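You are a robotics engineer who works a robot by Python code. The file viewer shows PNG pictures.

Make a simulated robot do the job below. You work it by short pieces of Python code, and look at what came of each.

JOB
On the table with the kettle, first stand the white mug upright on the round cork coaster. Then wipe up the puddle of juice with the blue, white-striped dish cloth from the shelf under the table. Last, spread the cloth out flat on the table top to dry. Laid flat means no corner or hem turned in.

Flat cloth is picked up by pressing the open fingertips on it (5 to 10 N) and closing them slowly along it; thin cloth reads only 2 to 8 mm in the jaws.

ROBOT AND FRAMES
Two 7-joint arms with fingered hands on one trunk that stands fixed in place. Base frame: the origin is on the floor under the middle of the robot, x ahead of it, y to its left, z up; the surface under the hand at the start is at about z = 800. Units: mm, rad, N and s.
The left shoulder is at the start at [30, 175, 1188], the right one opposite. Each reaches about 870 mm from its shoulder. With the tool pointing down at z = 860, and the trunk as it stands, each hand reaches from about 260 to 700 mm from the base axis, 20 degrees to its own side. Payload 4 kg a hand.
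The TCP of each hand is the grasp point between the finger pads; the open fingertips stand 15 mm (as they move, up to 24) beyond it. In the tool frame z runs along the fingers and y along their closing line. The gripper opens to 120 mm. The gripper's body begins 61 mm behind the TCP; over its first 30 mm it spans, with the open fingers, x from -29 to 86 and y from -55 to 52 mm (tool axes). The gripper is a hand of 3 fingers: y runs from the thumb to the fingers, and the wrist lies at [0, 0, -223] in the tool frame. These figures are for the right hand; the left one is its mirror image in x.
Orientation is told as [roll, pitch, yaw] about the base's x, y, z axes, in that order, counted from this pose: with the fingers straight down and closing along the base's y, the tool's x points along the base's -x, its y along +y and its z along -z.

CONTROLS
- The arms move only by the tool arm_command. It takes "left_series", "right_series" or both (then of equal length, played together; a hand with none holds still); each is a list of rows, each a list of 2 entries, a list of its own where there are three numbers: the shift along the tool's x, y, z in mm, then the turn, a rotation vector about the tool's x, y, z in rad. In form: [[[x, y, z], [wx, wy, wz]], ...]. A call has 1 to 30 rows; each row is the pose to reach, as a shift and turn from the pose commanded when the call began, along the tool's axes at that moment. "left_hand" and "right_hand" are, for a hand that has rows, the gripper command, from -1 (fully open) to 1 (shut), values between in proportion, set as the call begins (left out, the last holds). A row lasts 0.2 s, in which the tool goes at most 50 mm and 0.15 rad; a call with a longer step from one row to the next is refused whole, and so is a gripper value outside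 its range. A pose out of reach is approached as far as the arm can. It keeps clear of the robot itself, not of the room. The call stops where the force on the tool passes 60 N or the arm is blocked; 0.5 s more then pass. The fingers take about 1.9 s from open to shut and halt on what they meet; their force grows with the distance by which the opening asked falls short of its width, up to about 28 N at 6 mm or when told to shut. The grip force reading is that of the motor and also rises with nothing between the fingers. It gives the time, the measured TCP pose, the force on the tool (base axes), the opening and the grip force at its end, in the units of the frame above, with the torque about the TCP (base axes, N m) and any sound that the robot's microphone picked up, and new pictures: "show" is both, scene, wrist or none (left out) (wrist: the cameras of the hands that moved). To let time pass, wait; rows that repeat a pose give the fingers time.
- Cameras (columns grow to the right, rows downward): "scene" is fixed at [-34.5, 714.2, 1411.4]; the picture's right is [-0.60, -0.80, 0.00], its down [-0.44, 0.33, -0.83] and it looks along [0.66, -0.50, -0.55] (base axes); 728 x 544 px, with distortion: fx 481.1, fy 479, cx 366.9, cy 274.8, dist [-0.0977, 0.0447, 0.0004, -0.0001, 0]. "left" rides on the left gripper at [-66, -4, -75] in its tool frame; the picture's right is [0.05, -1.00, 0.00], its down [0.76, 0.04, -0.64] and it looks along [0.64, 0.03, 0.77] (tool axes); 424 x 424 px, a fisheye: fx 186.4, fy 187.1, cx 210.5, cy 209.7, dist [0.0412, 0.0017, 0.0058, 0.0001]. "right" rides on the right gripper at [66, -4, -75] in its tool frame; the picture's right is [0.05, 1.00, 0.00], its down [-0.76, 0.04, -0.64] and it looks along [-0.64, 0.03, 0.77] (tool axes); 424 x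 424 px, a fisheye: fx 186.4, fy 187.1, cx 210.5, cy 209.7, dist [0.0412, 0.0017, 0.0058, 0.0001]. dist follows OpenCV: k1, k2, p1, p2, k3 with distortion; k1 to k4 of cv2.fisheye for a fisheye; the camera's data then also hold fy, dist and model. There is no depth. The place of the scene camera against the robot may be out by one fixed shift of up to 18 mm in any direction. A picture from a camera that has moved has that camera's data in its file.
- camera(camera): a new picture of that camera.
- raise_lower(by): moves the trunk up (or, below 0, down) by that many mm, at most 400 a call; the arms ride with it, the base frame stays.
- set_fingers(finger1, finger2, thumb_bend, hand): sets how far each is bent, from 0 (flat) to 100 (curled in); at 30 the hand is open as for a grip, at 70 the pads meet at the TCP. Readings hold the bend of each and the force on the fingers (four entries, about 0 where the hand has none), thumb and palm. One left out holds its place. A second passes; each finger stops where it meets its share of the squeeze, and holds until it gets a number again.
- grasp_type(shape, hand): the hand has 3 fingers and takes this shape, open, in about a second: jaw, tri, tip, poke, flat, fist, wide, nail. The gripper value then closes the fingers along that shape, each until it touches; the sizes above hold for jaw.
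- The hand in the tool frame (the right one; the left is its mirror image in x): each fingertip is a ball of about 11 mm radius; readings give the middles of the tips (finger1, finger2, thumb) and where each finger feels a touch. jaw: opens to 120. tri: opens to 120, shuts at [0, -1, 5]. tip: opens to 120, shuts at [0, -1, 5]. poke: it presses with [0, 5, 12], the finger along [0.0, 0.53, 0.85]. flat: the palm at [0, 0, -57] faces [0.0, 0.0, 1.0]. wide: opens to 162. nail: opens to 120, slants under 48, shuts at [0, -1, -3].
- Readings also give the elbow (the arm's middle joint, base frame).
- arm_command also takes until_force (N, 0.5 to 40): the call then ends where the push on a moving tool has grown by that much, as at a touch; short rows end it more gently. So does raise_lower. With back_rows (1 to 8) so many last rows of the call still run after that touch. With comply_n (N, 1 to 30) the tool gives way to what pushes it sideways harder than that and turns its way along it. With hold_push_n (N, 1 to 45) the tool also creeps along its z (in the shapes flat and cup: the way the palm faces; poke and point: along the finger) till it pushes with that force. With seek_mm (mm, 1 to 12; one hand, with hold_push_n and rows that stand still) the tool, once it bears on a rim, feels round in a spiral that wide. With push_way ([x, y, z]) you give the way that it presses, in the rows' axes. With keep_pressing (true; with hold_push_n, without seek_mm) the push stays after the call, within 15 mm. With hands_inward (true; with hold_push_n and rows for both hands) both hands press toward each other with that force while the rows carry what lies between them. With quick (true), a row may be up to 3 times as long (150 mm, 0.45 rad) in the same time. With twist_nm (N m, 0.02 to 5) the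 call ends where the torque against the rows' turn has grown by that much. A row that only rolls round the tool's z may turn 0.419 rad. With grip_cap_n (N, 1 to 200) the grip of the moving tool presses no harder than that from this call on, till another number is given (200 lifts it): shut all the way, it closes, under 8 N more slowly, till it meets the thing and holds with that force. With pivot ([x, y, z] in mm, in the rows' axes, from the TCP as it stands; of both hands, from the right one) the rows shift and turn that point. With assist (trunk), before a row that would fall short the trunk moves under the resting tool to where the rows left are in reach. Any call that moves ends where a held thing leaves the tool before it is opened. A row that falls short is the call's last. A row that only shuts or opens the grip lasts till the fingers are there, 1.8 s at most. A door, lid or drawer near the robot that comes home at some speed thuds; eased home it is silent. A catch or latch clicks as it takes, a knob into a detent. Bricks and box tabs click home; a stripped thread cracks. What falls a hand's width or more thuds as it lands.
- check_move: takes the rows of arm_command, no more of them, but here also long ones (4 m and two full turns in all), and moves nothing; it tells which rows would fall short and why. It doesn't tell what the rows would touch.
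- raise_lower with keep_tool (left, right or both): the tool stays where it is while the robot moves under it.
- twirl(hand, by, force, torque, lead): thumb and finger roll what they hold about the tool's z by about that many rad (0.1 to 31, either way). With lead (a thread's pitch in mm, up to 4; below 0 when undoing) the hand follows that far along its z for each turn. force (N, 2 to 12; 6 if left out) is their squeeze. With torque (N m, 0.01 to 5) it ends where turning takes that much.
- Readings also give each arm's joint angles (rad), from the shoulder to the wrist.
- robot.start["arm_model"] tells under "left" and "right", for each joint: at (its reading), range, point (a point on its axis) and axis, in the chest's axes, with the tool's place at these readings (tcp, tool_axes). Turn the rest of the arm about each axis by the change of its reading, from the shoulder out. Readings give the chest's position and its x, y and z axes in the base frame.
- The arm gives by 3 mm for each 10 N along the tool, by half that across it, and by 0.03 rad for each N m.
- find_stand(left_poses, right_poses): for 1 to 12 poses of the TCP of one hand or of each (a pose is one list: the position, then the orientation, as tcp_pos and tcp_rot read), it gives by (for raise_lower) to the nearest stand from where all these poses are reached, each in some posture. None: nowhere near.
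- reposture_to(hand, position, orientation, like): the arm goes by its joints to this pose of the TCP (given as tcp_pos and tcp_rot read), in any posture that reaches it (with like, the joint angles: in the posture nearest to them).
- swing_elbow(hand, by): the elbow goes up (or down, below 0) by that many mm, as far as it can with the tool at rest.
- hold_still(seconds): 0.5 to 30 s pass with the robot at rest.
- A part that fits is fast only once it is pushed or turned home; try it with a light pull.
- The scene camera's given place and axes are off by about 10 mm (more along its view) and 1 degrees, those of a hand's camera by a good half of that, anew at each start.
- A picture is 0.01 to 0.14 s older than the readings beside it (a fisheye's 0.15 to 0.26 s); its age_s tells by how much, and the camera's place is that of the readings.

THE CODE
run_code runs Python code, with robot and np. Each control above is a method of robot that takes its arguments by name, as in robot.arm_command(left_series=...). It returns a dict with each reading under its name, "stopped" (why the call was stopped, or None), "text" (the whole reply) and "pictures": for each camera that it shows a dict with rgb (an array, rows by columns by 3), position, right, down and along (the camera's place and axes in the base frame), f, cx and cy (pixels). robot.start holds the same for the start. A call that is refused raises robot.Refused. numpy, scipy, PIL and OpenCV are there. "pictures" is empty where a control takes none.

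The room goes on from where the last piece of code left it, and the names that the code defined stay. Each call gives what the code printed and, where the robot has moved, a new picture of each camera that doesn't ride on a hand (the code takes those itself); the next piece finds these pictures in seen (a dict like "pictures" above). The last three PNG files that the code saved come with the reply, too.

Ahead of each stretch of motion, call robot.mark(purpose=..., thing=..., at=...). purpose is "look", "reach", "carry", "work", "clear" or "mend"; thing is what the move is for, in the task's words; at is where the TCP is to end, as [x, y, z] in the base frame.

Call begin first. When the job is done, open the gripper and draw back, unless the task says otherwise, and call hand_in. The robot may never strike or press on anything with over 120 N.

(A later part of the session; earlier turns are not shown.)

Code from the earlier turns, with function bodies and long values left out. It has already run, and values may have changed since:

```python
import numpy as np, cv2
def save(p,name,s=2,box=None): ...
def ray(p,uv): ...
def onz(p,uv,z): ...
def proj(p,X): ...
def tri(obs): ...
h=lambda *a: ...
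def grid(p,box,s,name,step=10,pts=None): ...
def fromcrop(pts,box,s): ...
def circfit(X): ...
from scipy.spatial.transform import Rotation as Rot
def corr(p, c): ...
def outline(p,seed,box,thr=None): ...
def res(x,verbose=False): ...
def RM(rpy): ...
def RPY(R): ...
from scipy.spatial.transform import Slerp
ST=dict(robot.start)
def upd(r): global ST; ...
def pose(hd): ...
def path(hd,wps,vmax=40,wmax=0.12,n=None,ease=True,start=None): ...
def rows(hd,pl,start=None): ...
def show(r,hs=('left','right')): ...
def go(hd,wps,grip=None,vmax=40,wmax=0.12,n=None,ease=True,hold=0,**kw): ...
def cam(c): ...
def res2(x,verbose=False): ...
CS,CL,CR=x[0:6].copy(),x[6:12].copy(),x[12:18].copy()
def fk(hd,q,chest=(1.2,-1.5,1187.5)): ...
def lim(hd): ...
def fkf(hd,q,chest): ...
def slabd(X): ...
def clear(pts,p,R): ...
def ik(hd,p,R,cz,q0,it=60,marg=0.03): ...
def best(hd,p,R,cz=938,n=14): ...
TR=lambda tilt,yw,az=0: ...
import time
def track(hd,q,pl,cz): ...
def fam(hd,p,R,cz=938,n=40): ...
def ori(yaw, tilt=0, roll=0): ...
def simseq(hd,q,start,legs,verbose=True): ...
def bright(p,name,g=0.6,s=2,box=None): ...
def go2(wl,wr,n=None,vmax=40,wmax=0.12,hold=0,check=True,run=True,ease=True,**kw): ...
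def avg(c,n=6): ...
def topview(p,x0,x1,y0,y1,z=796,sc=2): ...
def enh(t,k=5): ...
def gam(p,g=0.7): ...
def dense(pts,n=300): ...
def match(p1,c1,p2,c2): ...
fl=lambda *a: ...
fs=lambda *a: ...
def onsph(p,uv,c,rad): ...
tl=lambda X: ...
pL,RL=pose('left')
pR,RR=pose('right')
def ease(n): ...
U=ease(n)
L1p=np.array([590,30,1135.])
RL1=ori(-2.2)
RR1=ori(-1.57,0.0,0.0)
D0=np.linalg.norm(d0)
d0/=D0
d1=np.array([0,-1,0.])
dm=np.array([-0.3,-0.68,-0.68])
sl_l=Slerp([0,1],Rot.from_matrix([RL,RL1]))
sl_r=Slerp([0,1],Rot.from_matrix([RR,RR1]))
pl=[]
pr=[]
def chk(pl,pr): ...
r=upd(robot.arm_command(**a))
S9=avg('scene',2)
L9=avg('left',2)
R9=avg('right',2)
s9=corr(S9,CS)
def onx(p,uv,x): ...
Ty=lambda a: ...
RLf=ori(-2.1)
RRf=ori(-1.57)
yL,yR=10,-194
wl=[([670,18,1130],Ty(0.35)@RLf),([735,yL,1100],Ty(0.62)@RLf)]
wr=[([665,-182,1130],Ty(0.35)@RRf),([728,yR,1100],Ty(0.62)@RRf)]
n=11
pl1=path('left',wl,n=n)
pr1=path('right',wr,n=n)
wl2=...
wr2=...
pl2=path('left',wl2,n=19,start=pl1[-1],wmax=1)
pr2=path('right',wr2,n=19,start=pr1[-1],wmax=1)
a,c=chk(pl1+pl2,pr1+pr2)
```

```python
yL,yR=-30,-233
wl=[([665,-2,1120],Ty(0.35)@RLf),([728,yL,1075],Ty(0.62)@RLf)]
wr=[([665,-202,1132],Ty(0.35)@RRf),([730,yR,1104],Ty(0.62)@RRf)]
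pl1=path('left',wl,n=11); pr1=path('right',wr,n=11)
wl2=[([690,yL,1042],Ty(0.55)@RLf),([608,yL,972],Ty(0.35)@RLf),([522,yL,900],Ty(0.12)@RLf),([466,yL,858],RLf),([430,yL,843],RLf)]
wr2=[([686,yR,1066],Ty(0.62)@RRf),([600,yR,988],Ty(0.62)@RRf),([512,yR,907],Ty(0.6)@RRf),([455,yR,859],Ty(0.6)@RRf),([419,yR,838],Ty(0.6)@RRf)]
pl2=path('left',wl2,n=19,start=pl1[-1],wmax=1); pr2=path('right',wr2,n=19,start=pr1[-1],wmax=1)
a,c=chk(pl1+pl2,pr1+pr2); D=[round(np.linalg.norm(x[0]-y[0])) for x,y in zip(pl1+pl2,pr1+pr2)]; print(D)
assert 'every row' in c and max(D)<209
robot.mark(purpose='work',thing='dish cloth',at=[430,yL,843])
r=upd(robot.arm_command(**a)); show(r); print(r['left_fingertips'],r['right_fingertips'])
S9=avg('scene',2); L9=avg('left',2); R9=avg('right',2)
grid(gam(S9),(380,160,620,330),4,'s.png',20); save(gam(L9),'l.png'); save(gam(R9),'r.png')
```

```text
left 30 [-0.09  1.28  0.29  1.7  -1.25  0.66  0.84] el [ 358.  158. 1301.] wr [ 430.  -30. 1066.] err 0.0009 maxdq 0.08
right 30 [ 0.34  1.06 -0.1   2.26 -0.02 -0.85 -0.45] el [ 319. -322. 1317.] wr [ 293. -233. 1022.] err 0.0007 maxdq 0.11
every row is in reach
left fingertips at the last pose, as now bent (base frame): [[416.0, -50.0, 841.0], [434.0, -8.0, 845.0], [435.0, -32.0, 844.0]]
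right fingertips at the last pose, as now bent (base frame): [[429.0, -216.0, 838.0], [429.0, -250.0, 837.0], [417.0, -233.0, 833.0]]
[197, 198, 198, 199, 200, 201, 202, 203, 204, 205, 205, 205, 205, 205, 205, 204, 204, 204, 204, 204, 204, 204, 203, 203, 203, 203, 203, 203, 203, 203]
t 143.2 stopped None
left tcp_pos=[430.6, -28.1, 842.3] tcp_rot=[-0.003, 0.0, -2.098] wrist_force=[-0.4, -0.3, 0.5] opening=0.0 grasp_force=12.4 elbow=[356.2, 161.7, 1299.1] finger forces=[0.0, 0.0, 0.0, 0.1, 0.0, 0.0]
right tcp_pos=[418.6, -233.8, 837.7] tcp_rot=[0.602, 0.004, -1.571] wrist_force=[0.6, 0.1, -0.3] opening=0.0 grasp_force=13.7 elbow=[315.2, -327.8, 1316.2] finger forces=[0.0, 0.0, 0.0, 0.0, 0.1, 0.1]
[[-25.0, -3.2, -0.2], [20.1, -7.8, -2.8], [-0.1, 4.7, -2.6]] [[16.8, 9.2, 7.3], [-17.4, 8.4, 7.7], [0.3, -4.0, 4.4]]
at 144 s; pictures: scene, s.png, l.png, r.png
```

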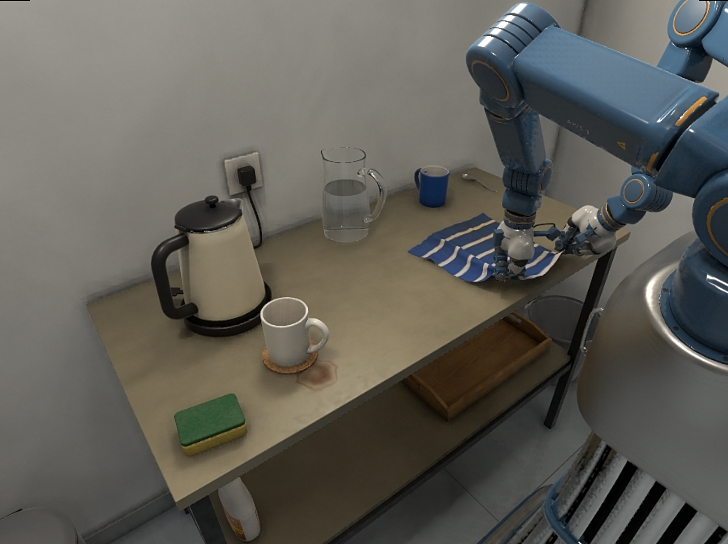

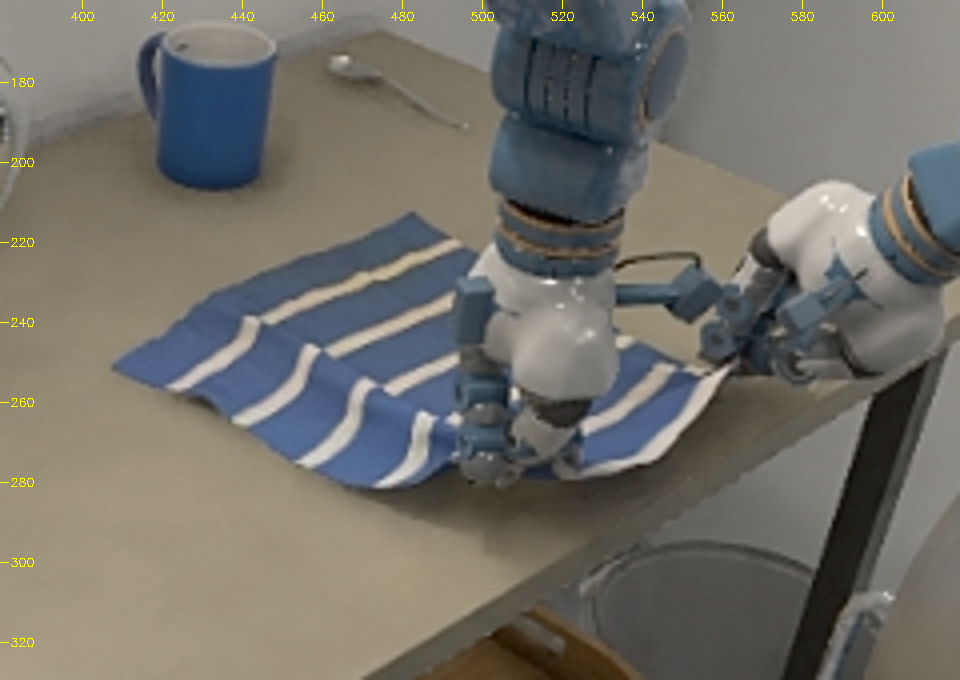

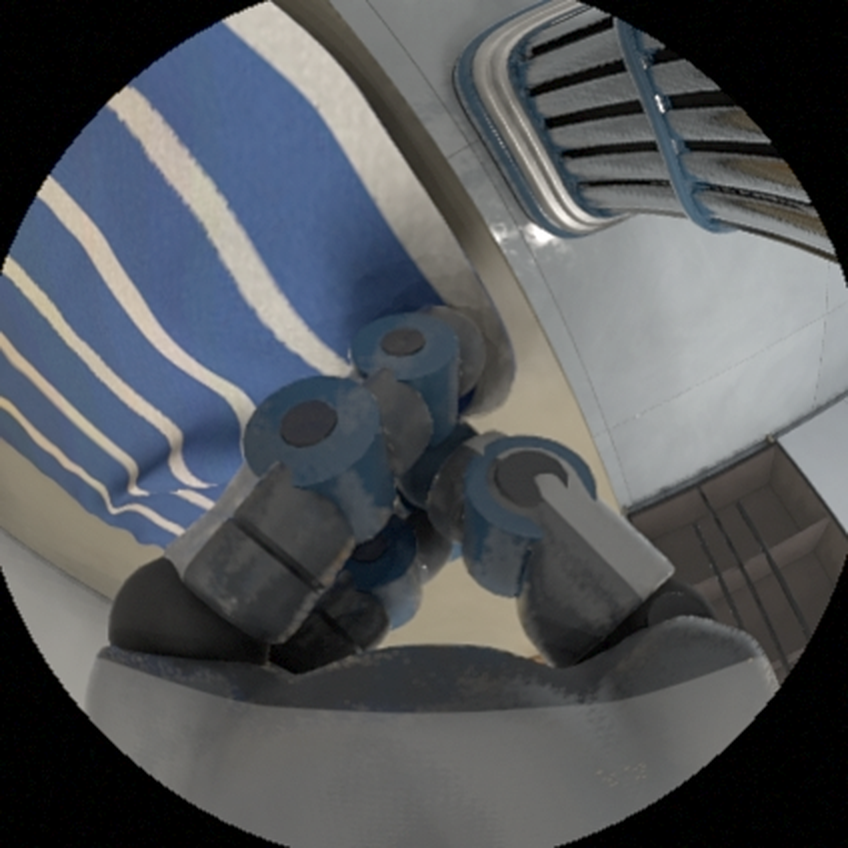

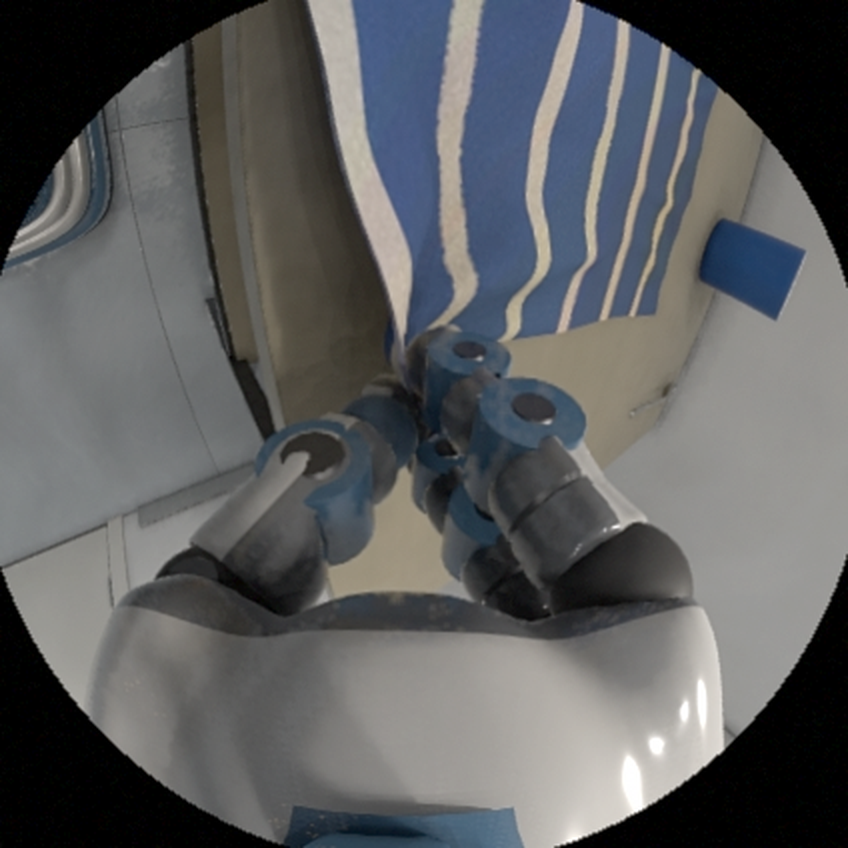

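```python
S9=avg('scene',8); s9=corr(S9,CS)
grid(gam(S9),(470,240,560,305),11,'s.png',10)
print('D,C',onz(s9,[(407.5,251),(482.5,212.5)],797))
print('left edge',onz(s9,[(423,256.5),(439,265.5),(455,276),(474,281.5)],797))
r9=corr(R9,CR); print('R: C',onz(r9,h(655,314,635,315,602,320,560,332,510,341),797))
print('tip ray',[onz(s9,[(506,281)],z) for z in (815,825,835)])
```

```text
D,C [[ 672.87   32.96  797.  ]
 [ 696.35 -264.02  797.  ]]
left edge [[632.27  20.15 797.  ]
 [581.83  17.12 797.  ]
 [529.91  18.45 797.  ]
 [489.58   0.54 797.  ]]
R: C [[ 706.23 -260.52  797.  ]
 [ 656.96 -254.4   797.  ]
 [ 598.8  -249.5   797.  ]
 [ 548.01 -248.78  797.  ]
 [ 502.96 -244.6   797.  ]]
tip ray [array([[433.03, -34.94, 815.  ]]), array([[425.09, -22.58, 825.  ]]), array([[417.16, -10.21, 835.  ]])]
at 147 s; pictures: s.png
```

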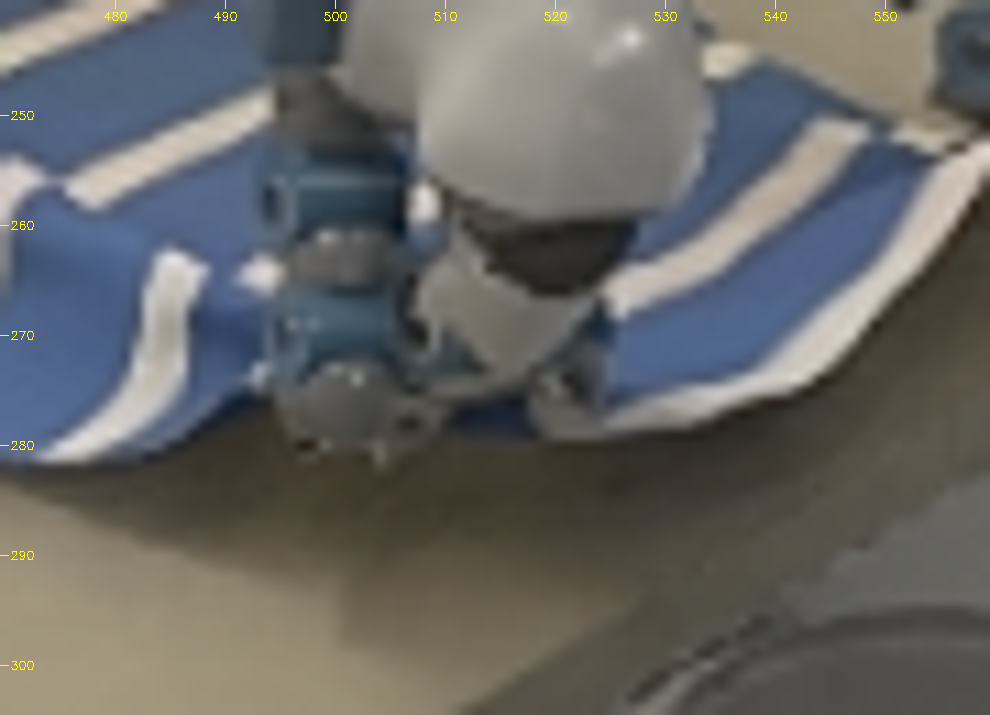

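```python
RLs=ori(-2.38)
robot.mark(purpose='work',thing='dish cloth',at=[452,-36,811])
r=go('left',[([434,-29,829],ori(-2.25)),([449,-35,819],RLs)],n=6)
r=go('left',[([453,-37,803],RLs)],n=5,ease=False,until_force=2); print(r['left_fingertips'],r.get('left_touch'))
S9=avg('scene',3); L9=avg('left',2)
grid(gam(S9),(390,190,590,310),5,'s.png',20); save(gam(L9),'l.png')
```

```text
t 148.9 stopped None
left tcp_pos=[449.2, -34.8, 818.1] tcp_rot=[-0.003, 0.003, -2.381] wrist_force=[-0.4, 0.3, 0.2] opening=0.0 grasp_force=12.3 elbow=[364.1, 156.2, 1269.6] finger forces=[0.0, 0.1, 0.0, 0.1, 0.0, 0.1]
t 150.1 stopped stopped in row 4 (left hand): the force on the tool changed by as much as was asked; the commanded pose now lies on the row's line, as far along as the tool got
left tcp_pos=[451.1, -35.3, 814.6] tcp_rot=[-0.001, 0.003, -2.381] wrist_force=[0.3, 0.5, 0.6] opening=0.0 grasp_force=15.4 elbow=[361.4, 154.5, 1264.1] finger forces=[0.2, 0.1, 0.1, 0.0, 0.0, 0.1]
[[-25.3, -1.7, 1.2], [20.1, -8.9, -3.3], [-0.1, 4.7, -2.6]] None
at 151 s; pictures: scene, s.png, l.png
```

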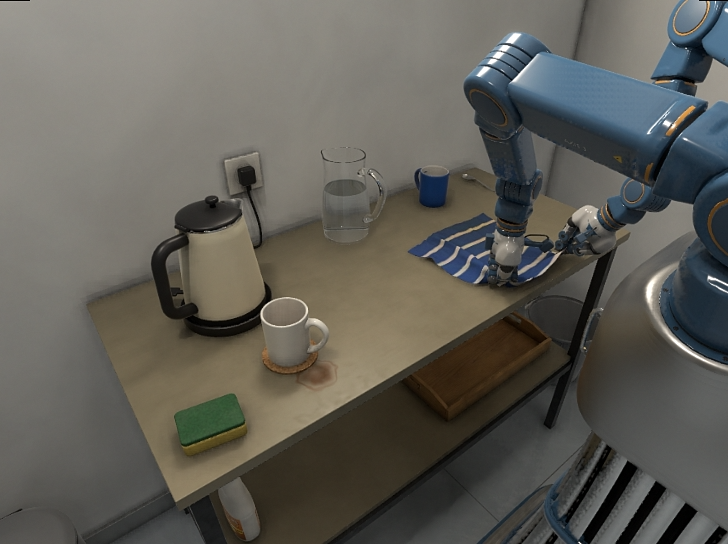

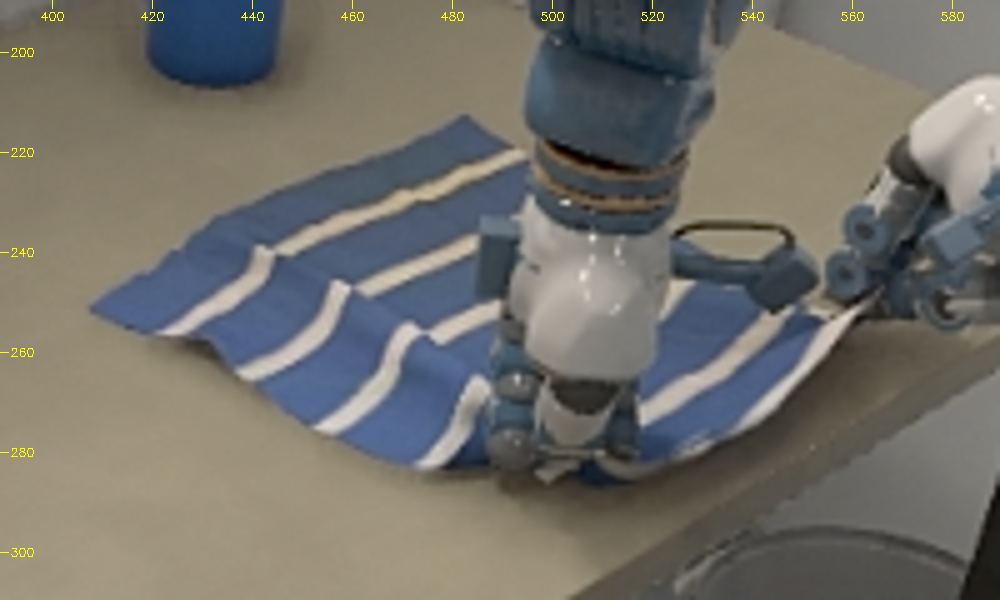

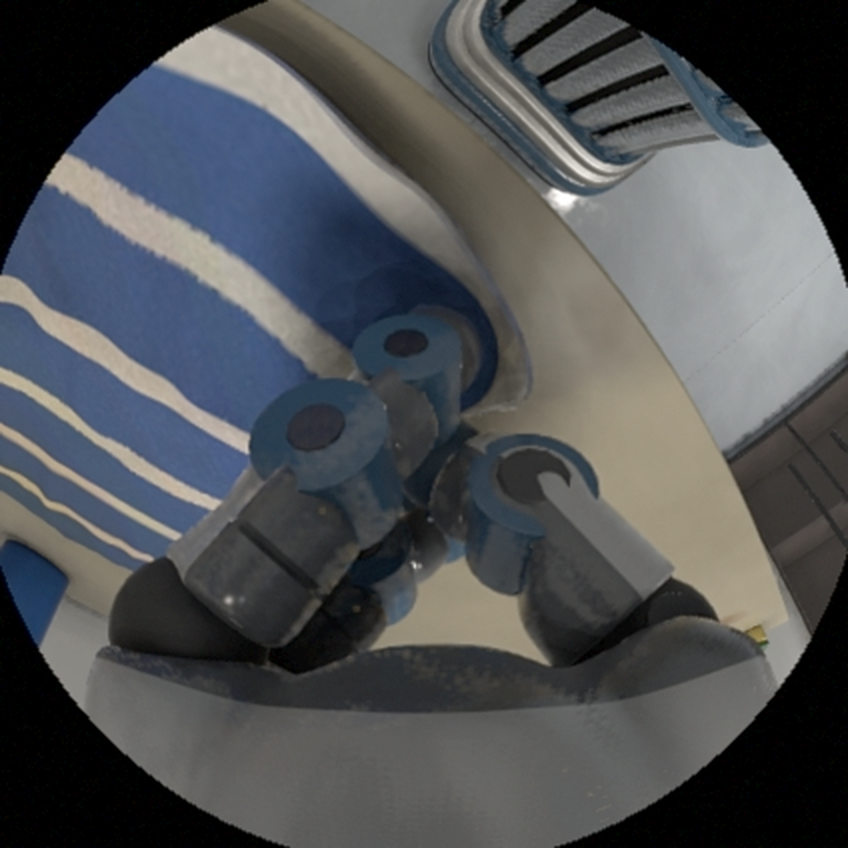

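```python
rw=[]
for i in range(8):
    u_=(i+1)/8; k=min(1,(i+1)/3)
    rw.append([[0,-30*u_,-3*k],[-0.09*k,0,0]])
r=upd(robot.arm_command(left_series=rw,left_hand=0.27,hold_push_n=3)); show(r,('left',)); print(r['left_fingertips'],r.get('left_touch'))
S9=avg('scene',3); L9=avg('left',2)
grid(gam(S9),(390,190,590,310),5,'s.png',20); save(gam(L9),'l.png')
```

```text
t 155.8 stopped None
left tcp_pos=[430.8, -18.1, 818.7] tcp_rot=[0.092, 0.003, -2.38] wrist_force=[1.2, -1.8, 5.8] opening=41.5 grasp_force=0.0 elbow=[359.4, 164.7, 1293.3] finger forces=[0.0, 0.0, 0.1, 0.0, 0.1, 0.1]
[[-15.6, 30.3, 3.7], [14.8, 30.5, 5.1], [-0.6, -28.8, 2.0]] None
at 156 s; pictures: scene, s.png, l.png
```

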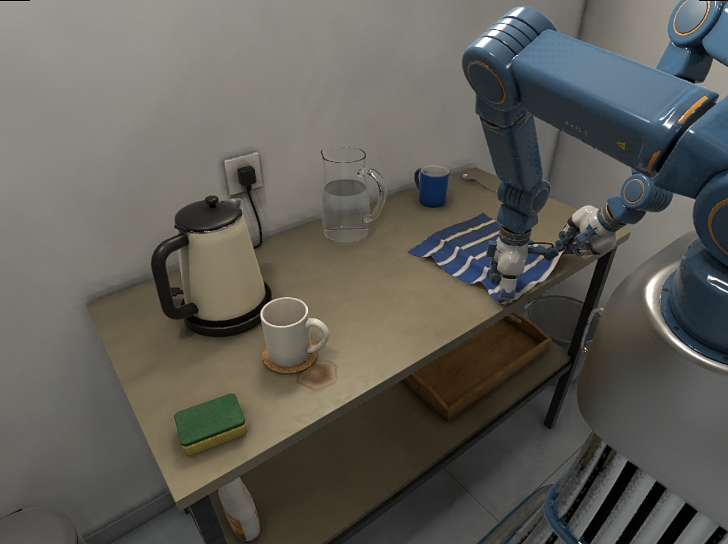

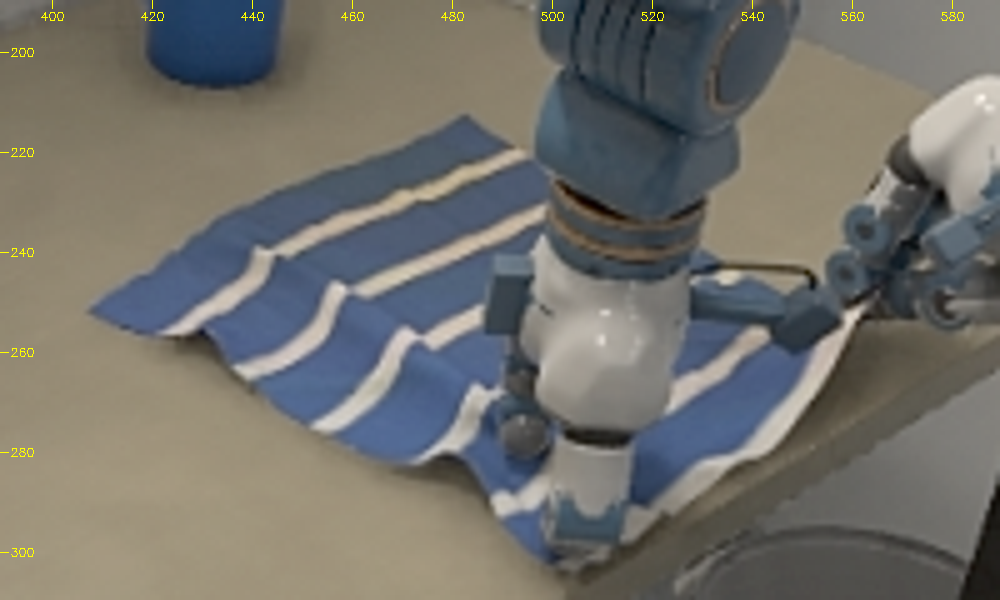

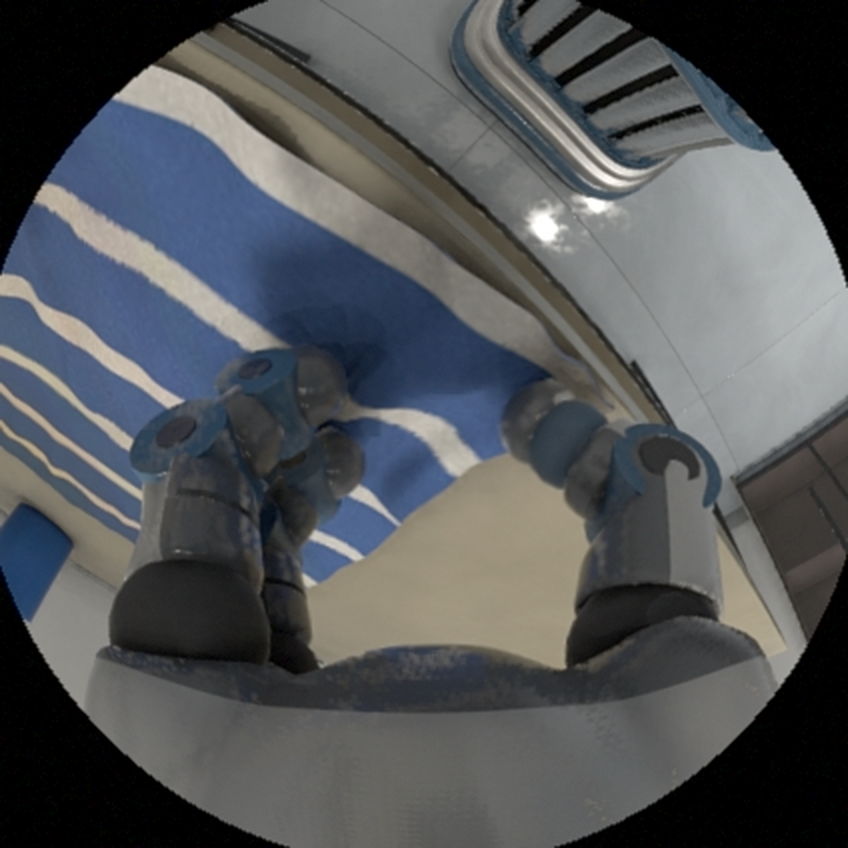

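```python
p,R=pose('right')
robot.mark(purpose='work',thing='dish cloth',at=[422,-254,830])
r=go('right',[([422,-254,830],R)],n=5)
p,R=pose('right')
robot.mark(purpose='clear',thing='dish cloth',at=[385,-262,880])
pl=[(p,R),(p+[0,0,1],R),(p+[0,0,2],R),(p+[-1,0,3],R)]+path('right',[(p+[-22,-2,12],R),([385,-262,880],R)],n=6,start=(p+[-1,0,3],R))
r=upd(robot.arm_command(right_series=rows('right',pl),right_hand=0.5)); show(r); print(r['right_fingertips'])
S9=avg('scene',3); L9=avg('left',2); R9=avg('right',2)
grid(gam(S9),(390,190,590,310),5,'s.png',20); save(gam(L9),'l.png'); save(gam(R9),'r.png')
```

```text
t 157.8 stopped None
right tcp_pos=[421.4, -253.9, 829.6] tcp_rot=[0.602, 0.004, -1.571] wrist_force=[0.5, 0.5, 0.3] opening=0.0 grasp_force=14.1 elbow=[311.0, -336.2, 1308.9] finger forces=[0.1, 0.1, 0.0, 0.1, 0.0, 0.0]
t 161.1 stopped None
left tcp_pos=[430.0, -17.6, 821.5] tcp_rot=[0.084, 0.004, -2.381] wrist_force=[0.0, -0.1, 10.2] opening=43.2 grasp_force=0.1 elbow=[359.4, 164.7, 1293.3] finger forces=[0.0, 0.0, 0.1, 0.0, 0.1, 0.0]
right tcp_pos=[382.9, -263.6, 880.9] tcp_rot=[0.603, 0.003, -1.569] wrist_force=[0.4, 0.3, -0.2] opening=28.9 grasp_force=0.0 elbow=[283.5, -349.6, 1363.9] finger forces=[0.0, 0.0, 0.0, 0.0, 0.1, 0.0]
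[[14.4, 25.6, 4.6], [-14.9, 25.8, 4.5], [0.5, -26.3, 4.0]]
at 161 s; pictures: scene, s.png, l.png, r.png
```

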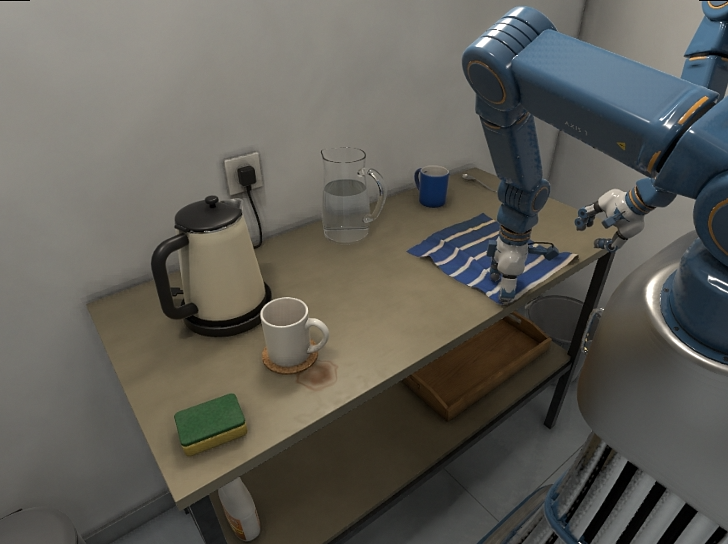

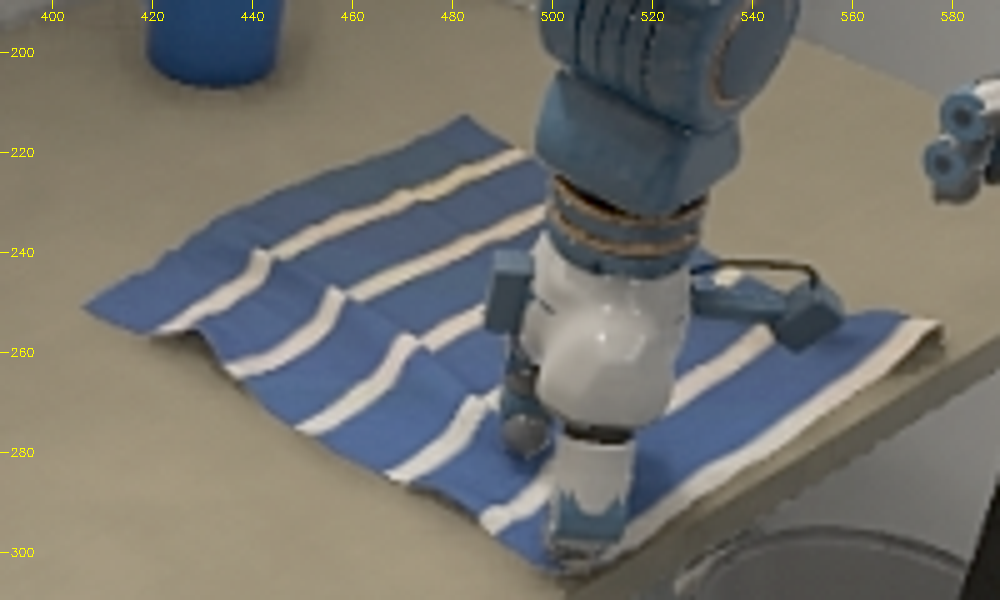

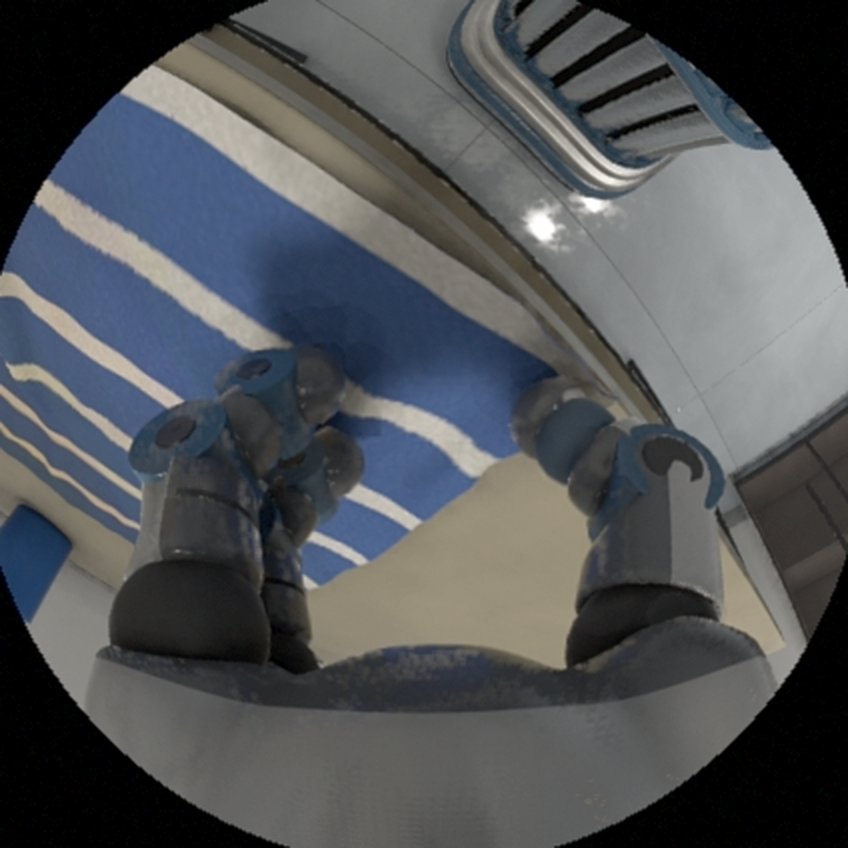

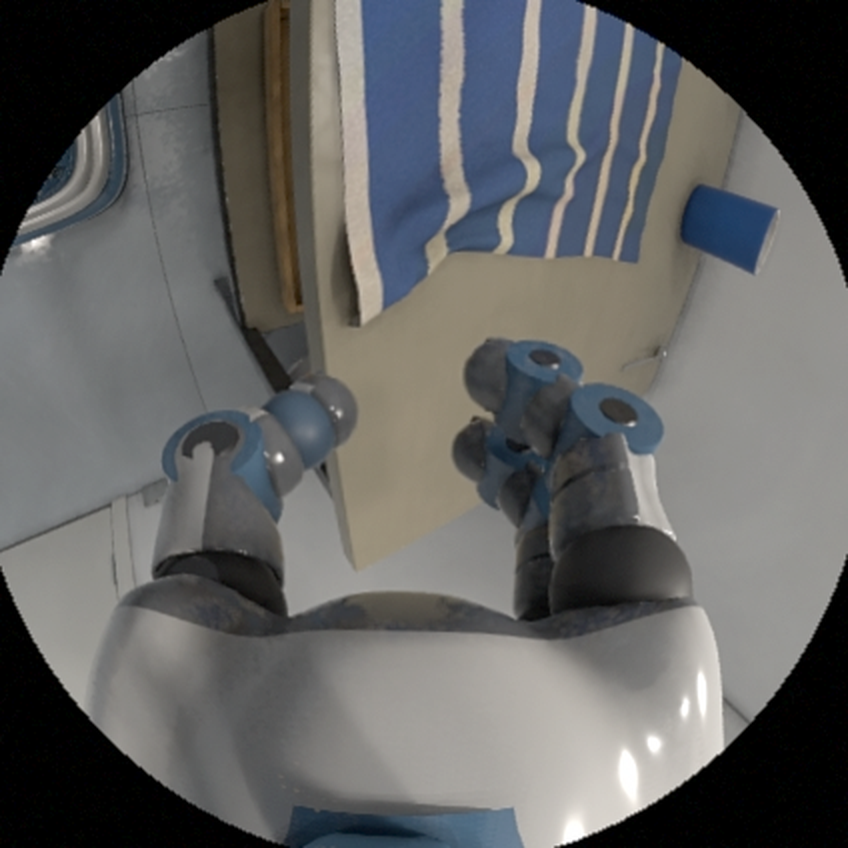

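```python
p,R=pose('left')
robot.mark(purpose='clear',thing='dish cloth',at=[470,10,915])
r=go('left',[(p+[0,0,25],R),([470,10,915],ori(-2.0))],vmax=25)
time.sleep(1)
S9=avg('scene',6); L9=avg('left',2); R9=avg('right',2)
grid(gam(S9),(390,190,590,320),6,'s.png',20); save(gam(L9),'l.png'); save(gam(R9),'r.png')
```

```text
t 162.9 stopped None
left tcp_pos=[470.8, 13.3, 909.5] tcp_rot=[0.007, -0.009, -1.999] wrist_force=[0.7, -0.5, 0.0] opening=43.8 grasp_force=0.1 elbow=[342.4, 201.6, 1343.4] finger forces=[0.1, 0.0, 0.0, 0.1, 0.0, 0.0]
at 163 s; pictures: scene, s.png, l.png, r.png
```

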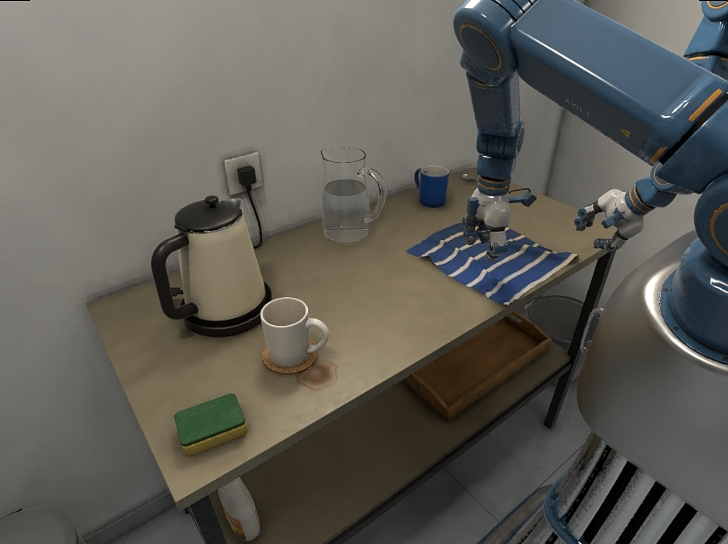

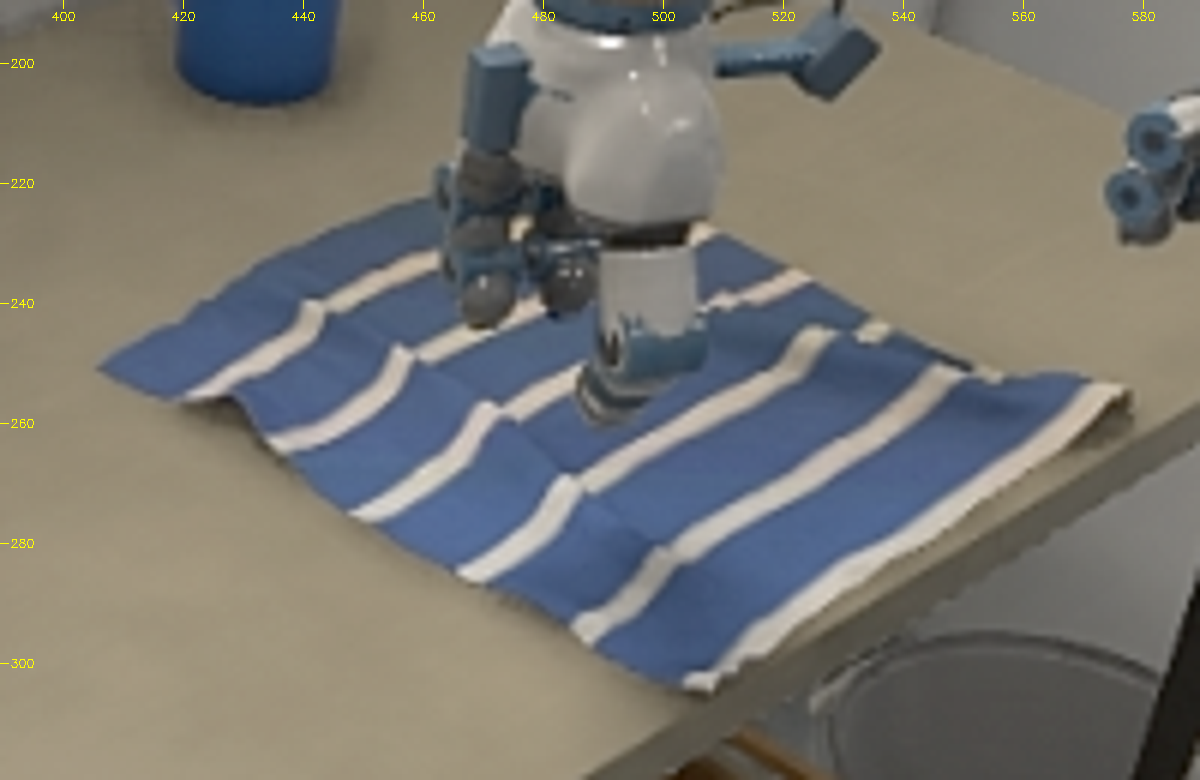

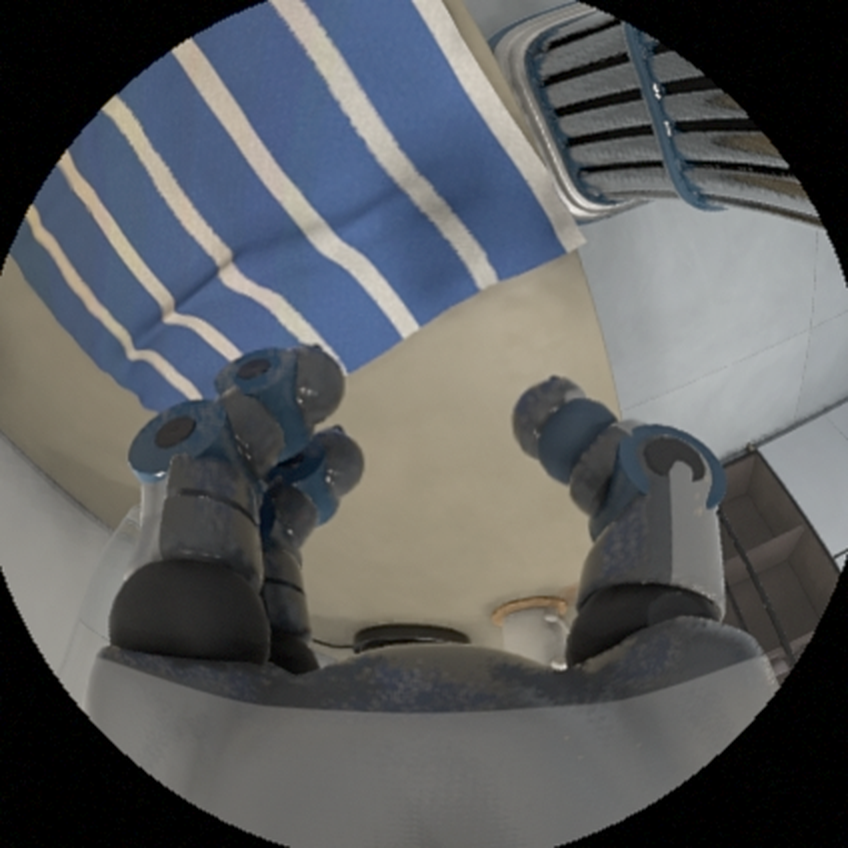

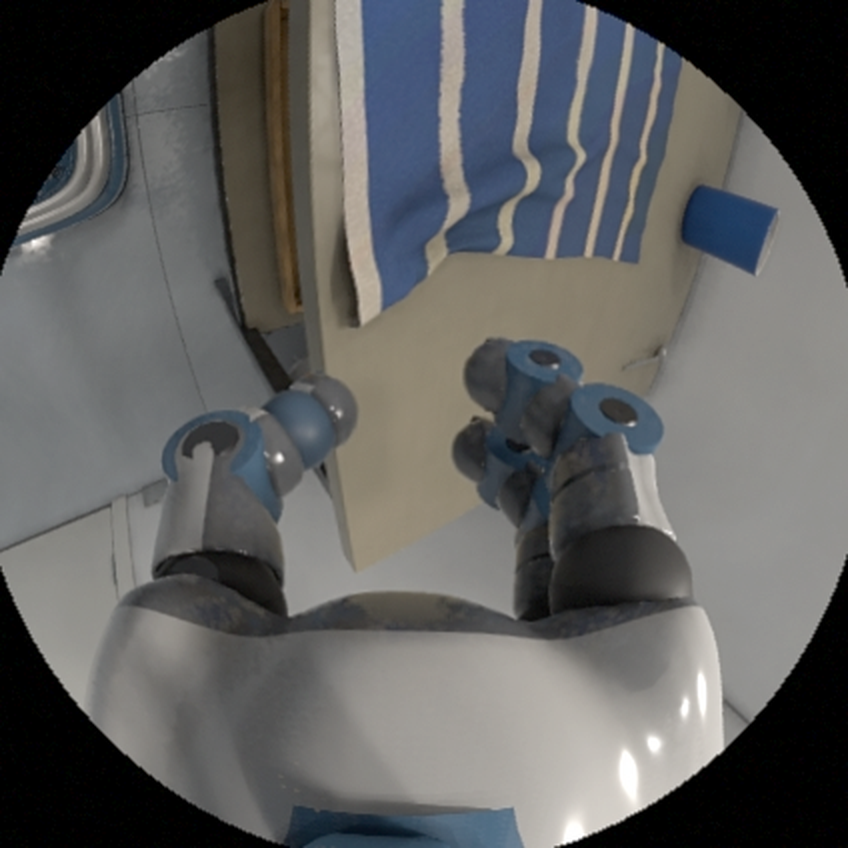

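```python
R9=avg('right',8); S9=avg('scene',8)
s9,l9,r9=corr(S9,CS),corr(L9,CL),corr(R9,CR)
grid(gam(S9),(520,230,595,280),13,'s.png',10); grid(gam(R9),(150,70,280,180),8,'r.png',10)
fs=lambda *a:fromcrop(a,(390,190),6)
print('A',tri([(s9,fs(713,693)[0]),(l9,h(585,242)[0])]))
for nm,a_,b_ in (('ridge2',(660,552),(420,190)),('ridge3',(570,480),(335,250)),('ridge4',(487,405),(225,275)),('ridge5',(400,348),(172,320)),('ridge6',(315,303),(138,355)),('edge2',(588,637),(490,285)),('edge3',(470,580),(412,333)),('edge4',(358,518),(343,372))):
    print(nm,tri([(s9,fs(*a_)[0]),(l9,h(*b_)[0])]))
print('Bpeak',tri([(s9,fs(1118,385)[0]),(r9,h(368,320)[0])]))
print('r2',tri([(s9,fs(945,370)[0]),(r9,h(460,203)[0])]),'r3',tri([(s9,fs(818,332)[0]),(r9,h(533,168)[0])]))
print('D',onz(s9,fs(97,369),800),'right edge',onz(r9,h(637,262,618,260,590,257,550,257,503,252,433,270),800))
```

```text
A (array([386.55,  17.95, 805.28]), [3.5, 3.5])
ridge2 (array([450.28, -35.3 , 804.  ]), [1.0, 1.0])
ridge3 (array([494.04, -31.95, 814.81]), [2.8, 2.8])
ridge4 (array([551.9 , -52.23, 810.37]), [2.4, 2.4])
ridge5 (array([597.51, -52.25, 813.47]), [1.6, 1.6])
ridge6 (array([642.87, -51.27, 811.98]), [0.6, 0.6])
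edge2 (array([438.45,  21.2 , 800.44]), [3.9, 3.9])
edge3 (array([487.13,  27.74, 800.44]), [3.4, 3.4])
edge4 (array([536.87,  31.62, 800.46]), [1.4, 1.4])
Bpeak (array([ 404.98, -260.04,  811.92]), [0.5, 0.5])
r2 (array([ 451.37, -210.27,  813.94]), [0.3, 0.3]) r3 (array([ 498.12, -190.48,  815.14]), [1.0, 1.0])
D [[672.06  39.7  800.  ]] right edge [[ 695.09 -256.1   800.  ]
 [ 651.65 -252.83  800.  ]
 [ 600.86 -248.59  800.  ]
 [ 547.36 -246.46  800.  ]
 [ 499.67 -240.67  800.  ]
 [ 449.32 -246.39  800.  ]]
at 163 s; pictures: s.png, r.png
```

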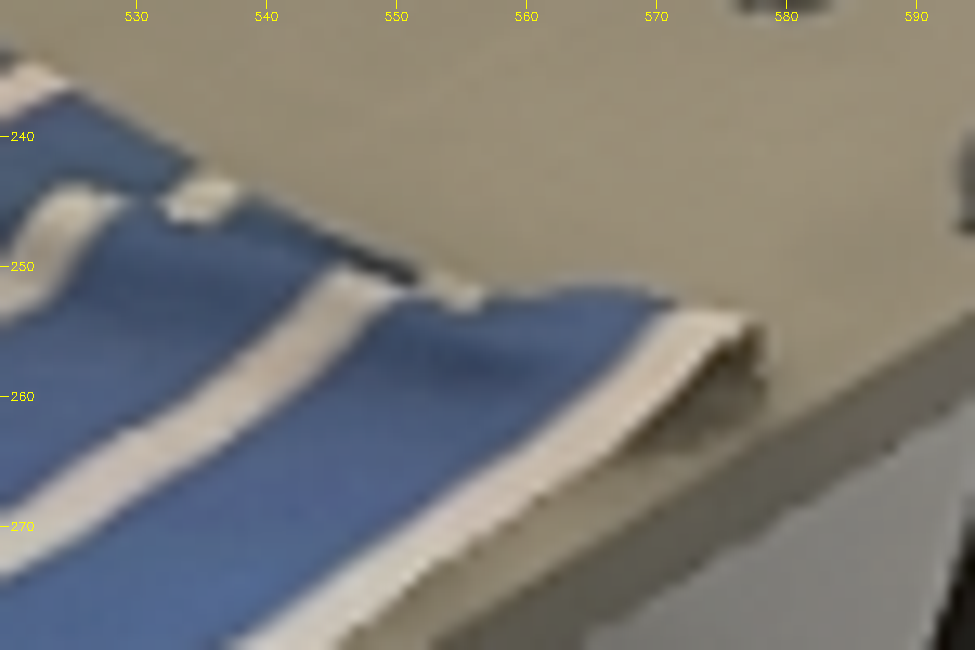

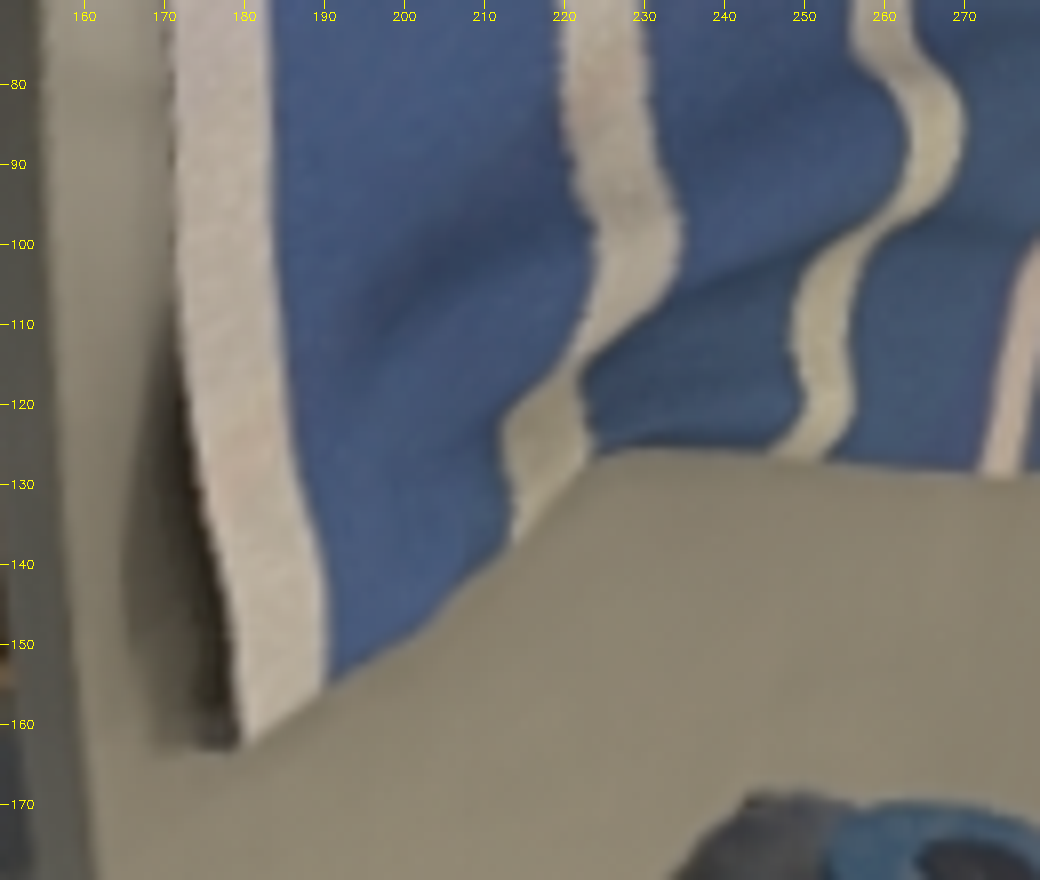

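```python
Rs=ori(-1.53,0,-0.005)
P0=np.array([580,8,830.])
wps=[([545,10,885],Rs),(P0,Rs)]
pl=path('left',wps,vmax=25)
c=robot.check_move(left_series=rows('left',pl+[(np.array([580,8,812.]),Rs),(np.array([610,45,812.]),Rs),(np.array([612,70,812.]),Rs)]))['text']; print(c); assert 'every row' in c
robot.mark(purpose='reach',thing='dish cloth',at=[580,8,816])
r=go('left',wps,vmax=25,grip=-0.7)
r=go('left',[([580,8,806],Rs)],n=6,ease=False,until_force=3); print(r['left_moment'],r.get('left_touch'),r['left_fingertips'])
L9=avg('left',2); save(gam(L9),'l.png')
```

```text
every row is in reach
left fingertips at the last pose, as now bent (base frame): [[643.0, 56.0, 809.0], [642.0, 86.0, 809.0], [577.0, 68.0, 810.0]]
t 165.2 stopped None
left tcp_pos=[578.7, 8.1, 830.9] tcp_rot=[0.005, 0.001, -1.529] wrist_force=[0.3, 0.0, 0.3] opening=102.6 grasp_force=0.1 elbow=[364.5, 151.6, 1225.4] finger forces=[0.0, 0.1, 0.0, 0.1, 0.0, 0.0]
t 166.8 stopped stopped in row 5 (left hand): the force on the tool changed by as much as was asked; the commanded pose now lies on the row's line, as far along as the tool got
left tcp_pos=[579.9, 7.1, 815.7] tcp_rot=[0.008, 0.0, -1.527] wrist_force=[0.1, -0.1, 0.1] opening=102.1 grasp_force=0.1 elbow=[363.0, 147.4, 1211.2] finger forces=[0.0, 0.0, 0.1, 0.1, 0.0, 0.0]
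[0.01, 0.01, 0.03] None [[-15.4, 62.4, 4.4], [14.2, 60.9, 5.0], [-0.1, -63.3, 2.4]]
at 167 s; pictures: scene, l.png
```

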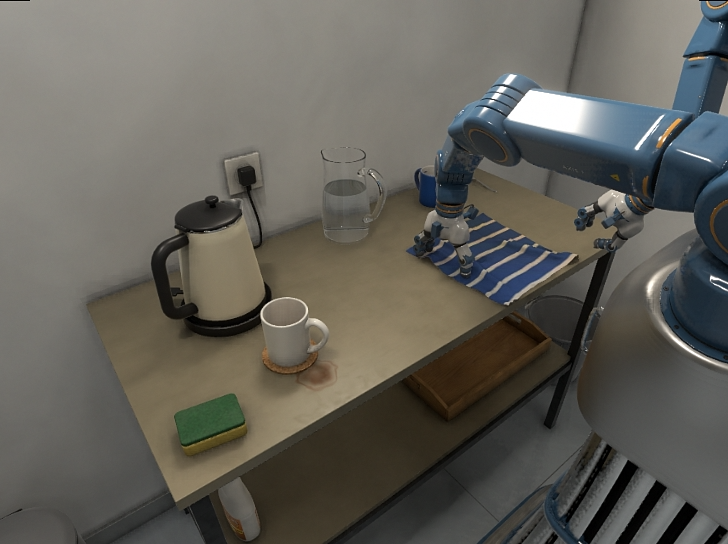

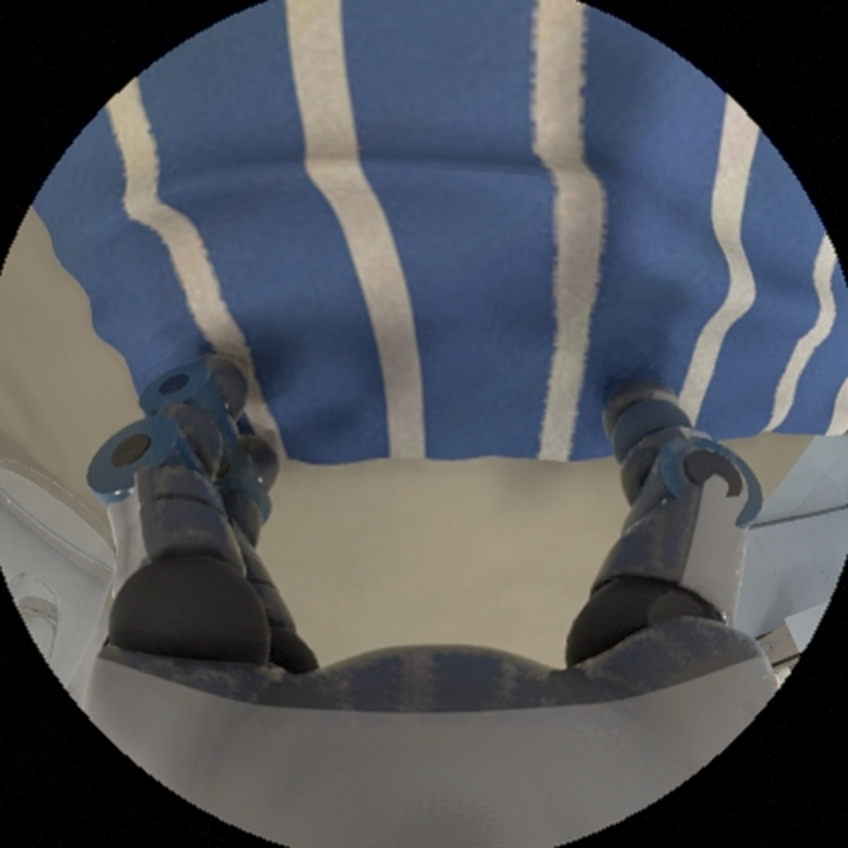

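```python
p,R=pose('left')
pl=[(p-[0,0,1],R)]*3+path('left',[(p+[26,56,-1],R)],n=11,start=(p-[0,0,1],R))
robot.mark(purpose='work',thing='dish cloth',at=(p+[26,56,-1]).tolist())
r=upd(robot.arm_command(left_series=rows('left',pl),left_hand=-0.8,hold_push_n=5)); show(r,('left',)); print(r['left_moment'],r.get('left_touch'))
S9=avg('scene',4); L9=avg('left',2); R9=avg('right',4)
grid(gam(S9),(370,190,580,320),5,'s.png',20); save(gam(L9),'l.png'); save(gam(R9),'r.png',4,(130,0,370,200))
```

```text
t 170.1 stopped None
left tcp_pos=[607.5, 62.3, 816.7] tcp_rot=[0.001, 0.001, -1.529] wrist_force=[0.8, -1.9, 3.2] opening=106.2 grasp_force=0.3 elbow=[363.9, 173.2, 1197.0] finger forces=[0.0, 0.1, 0.0, 0.0, 0.0, 0.0]
[-0.03, 0.04, -0.02] None
at 170 s; pictures: scene, s.png, l.png, r.png
```

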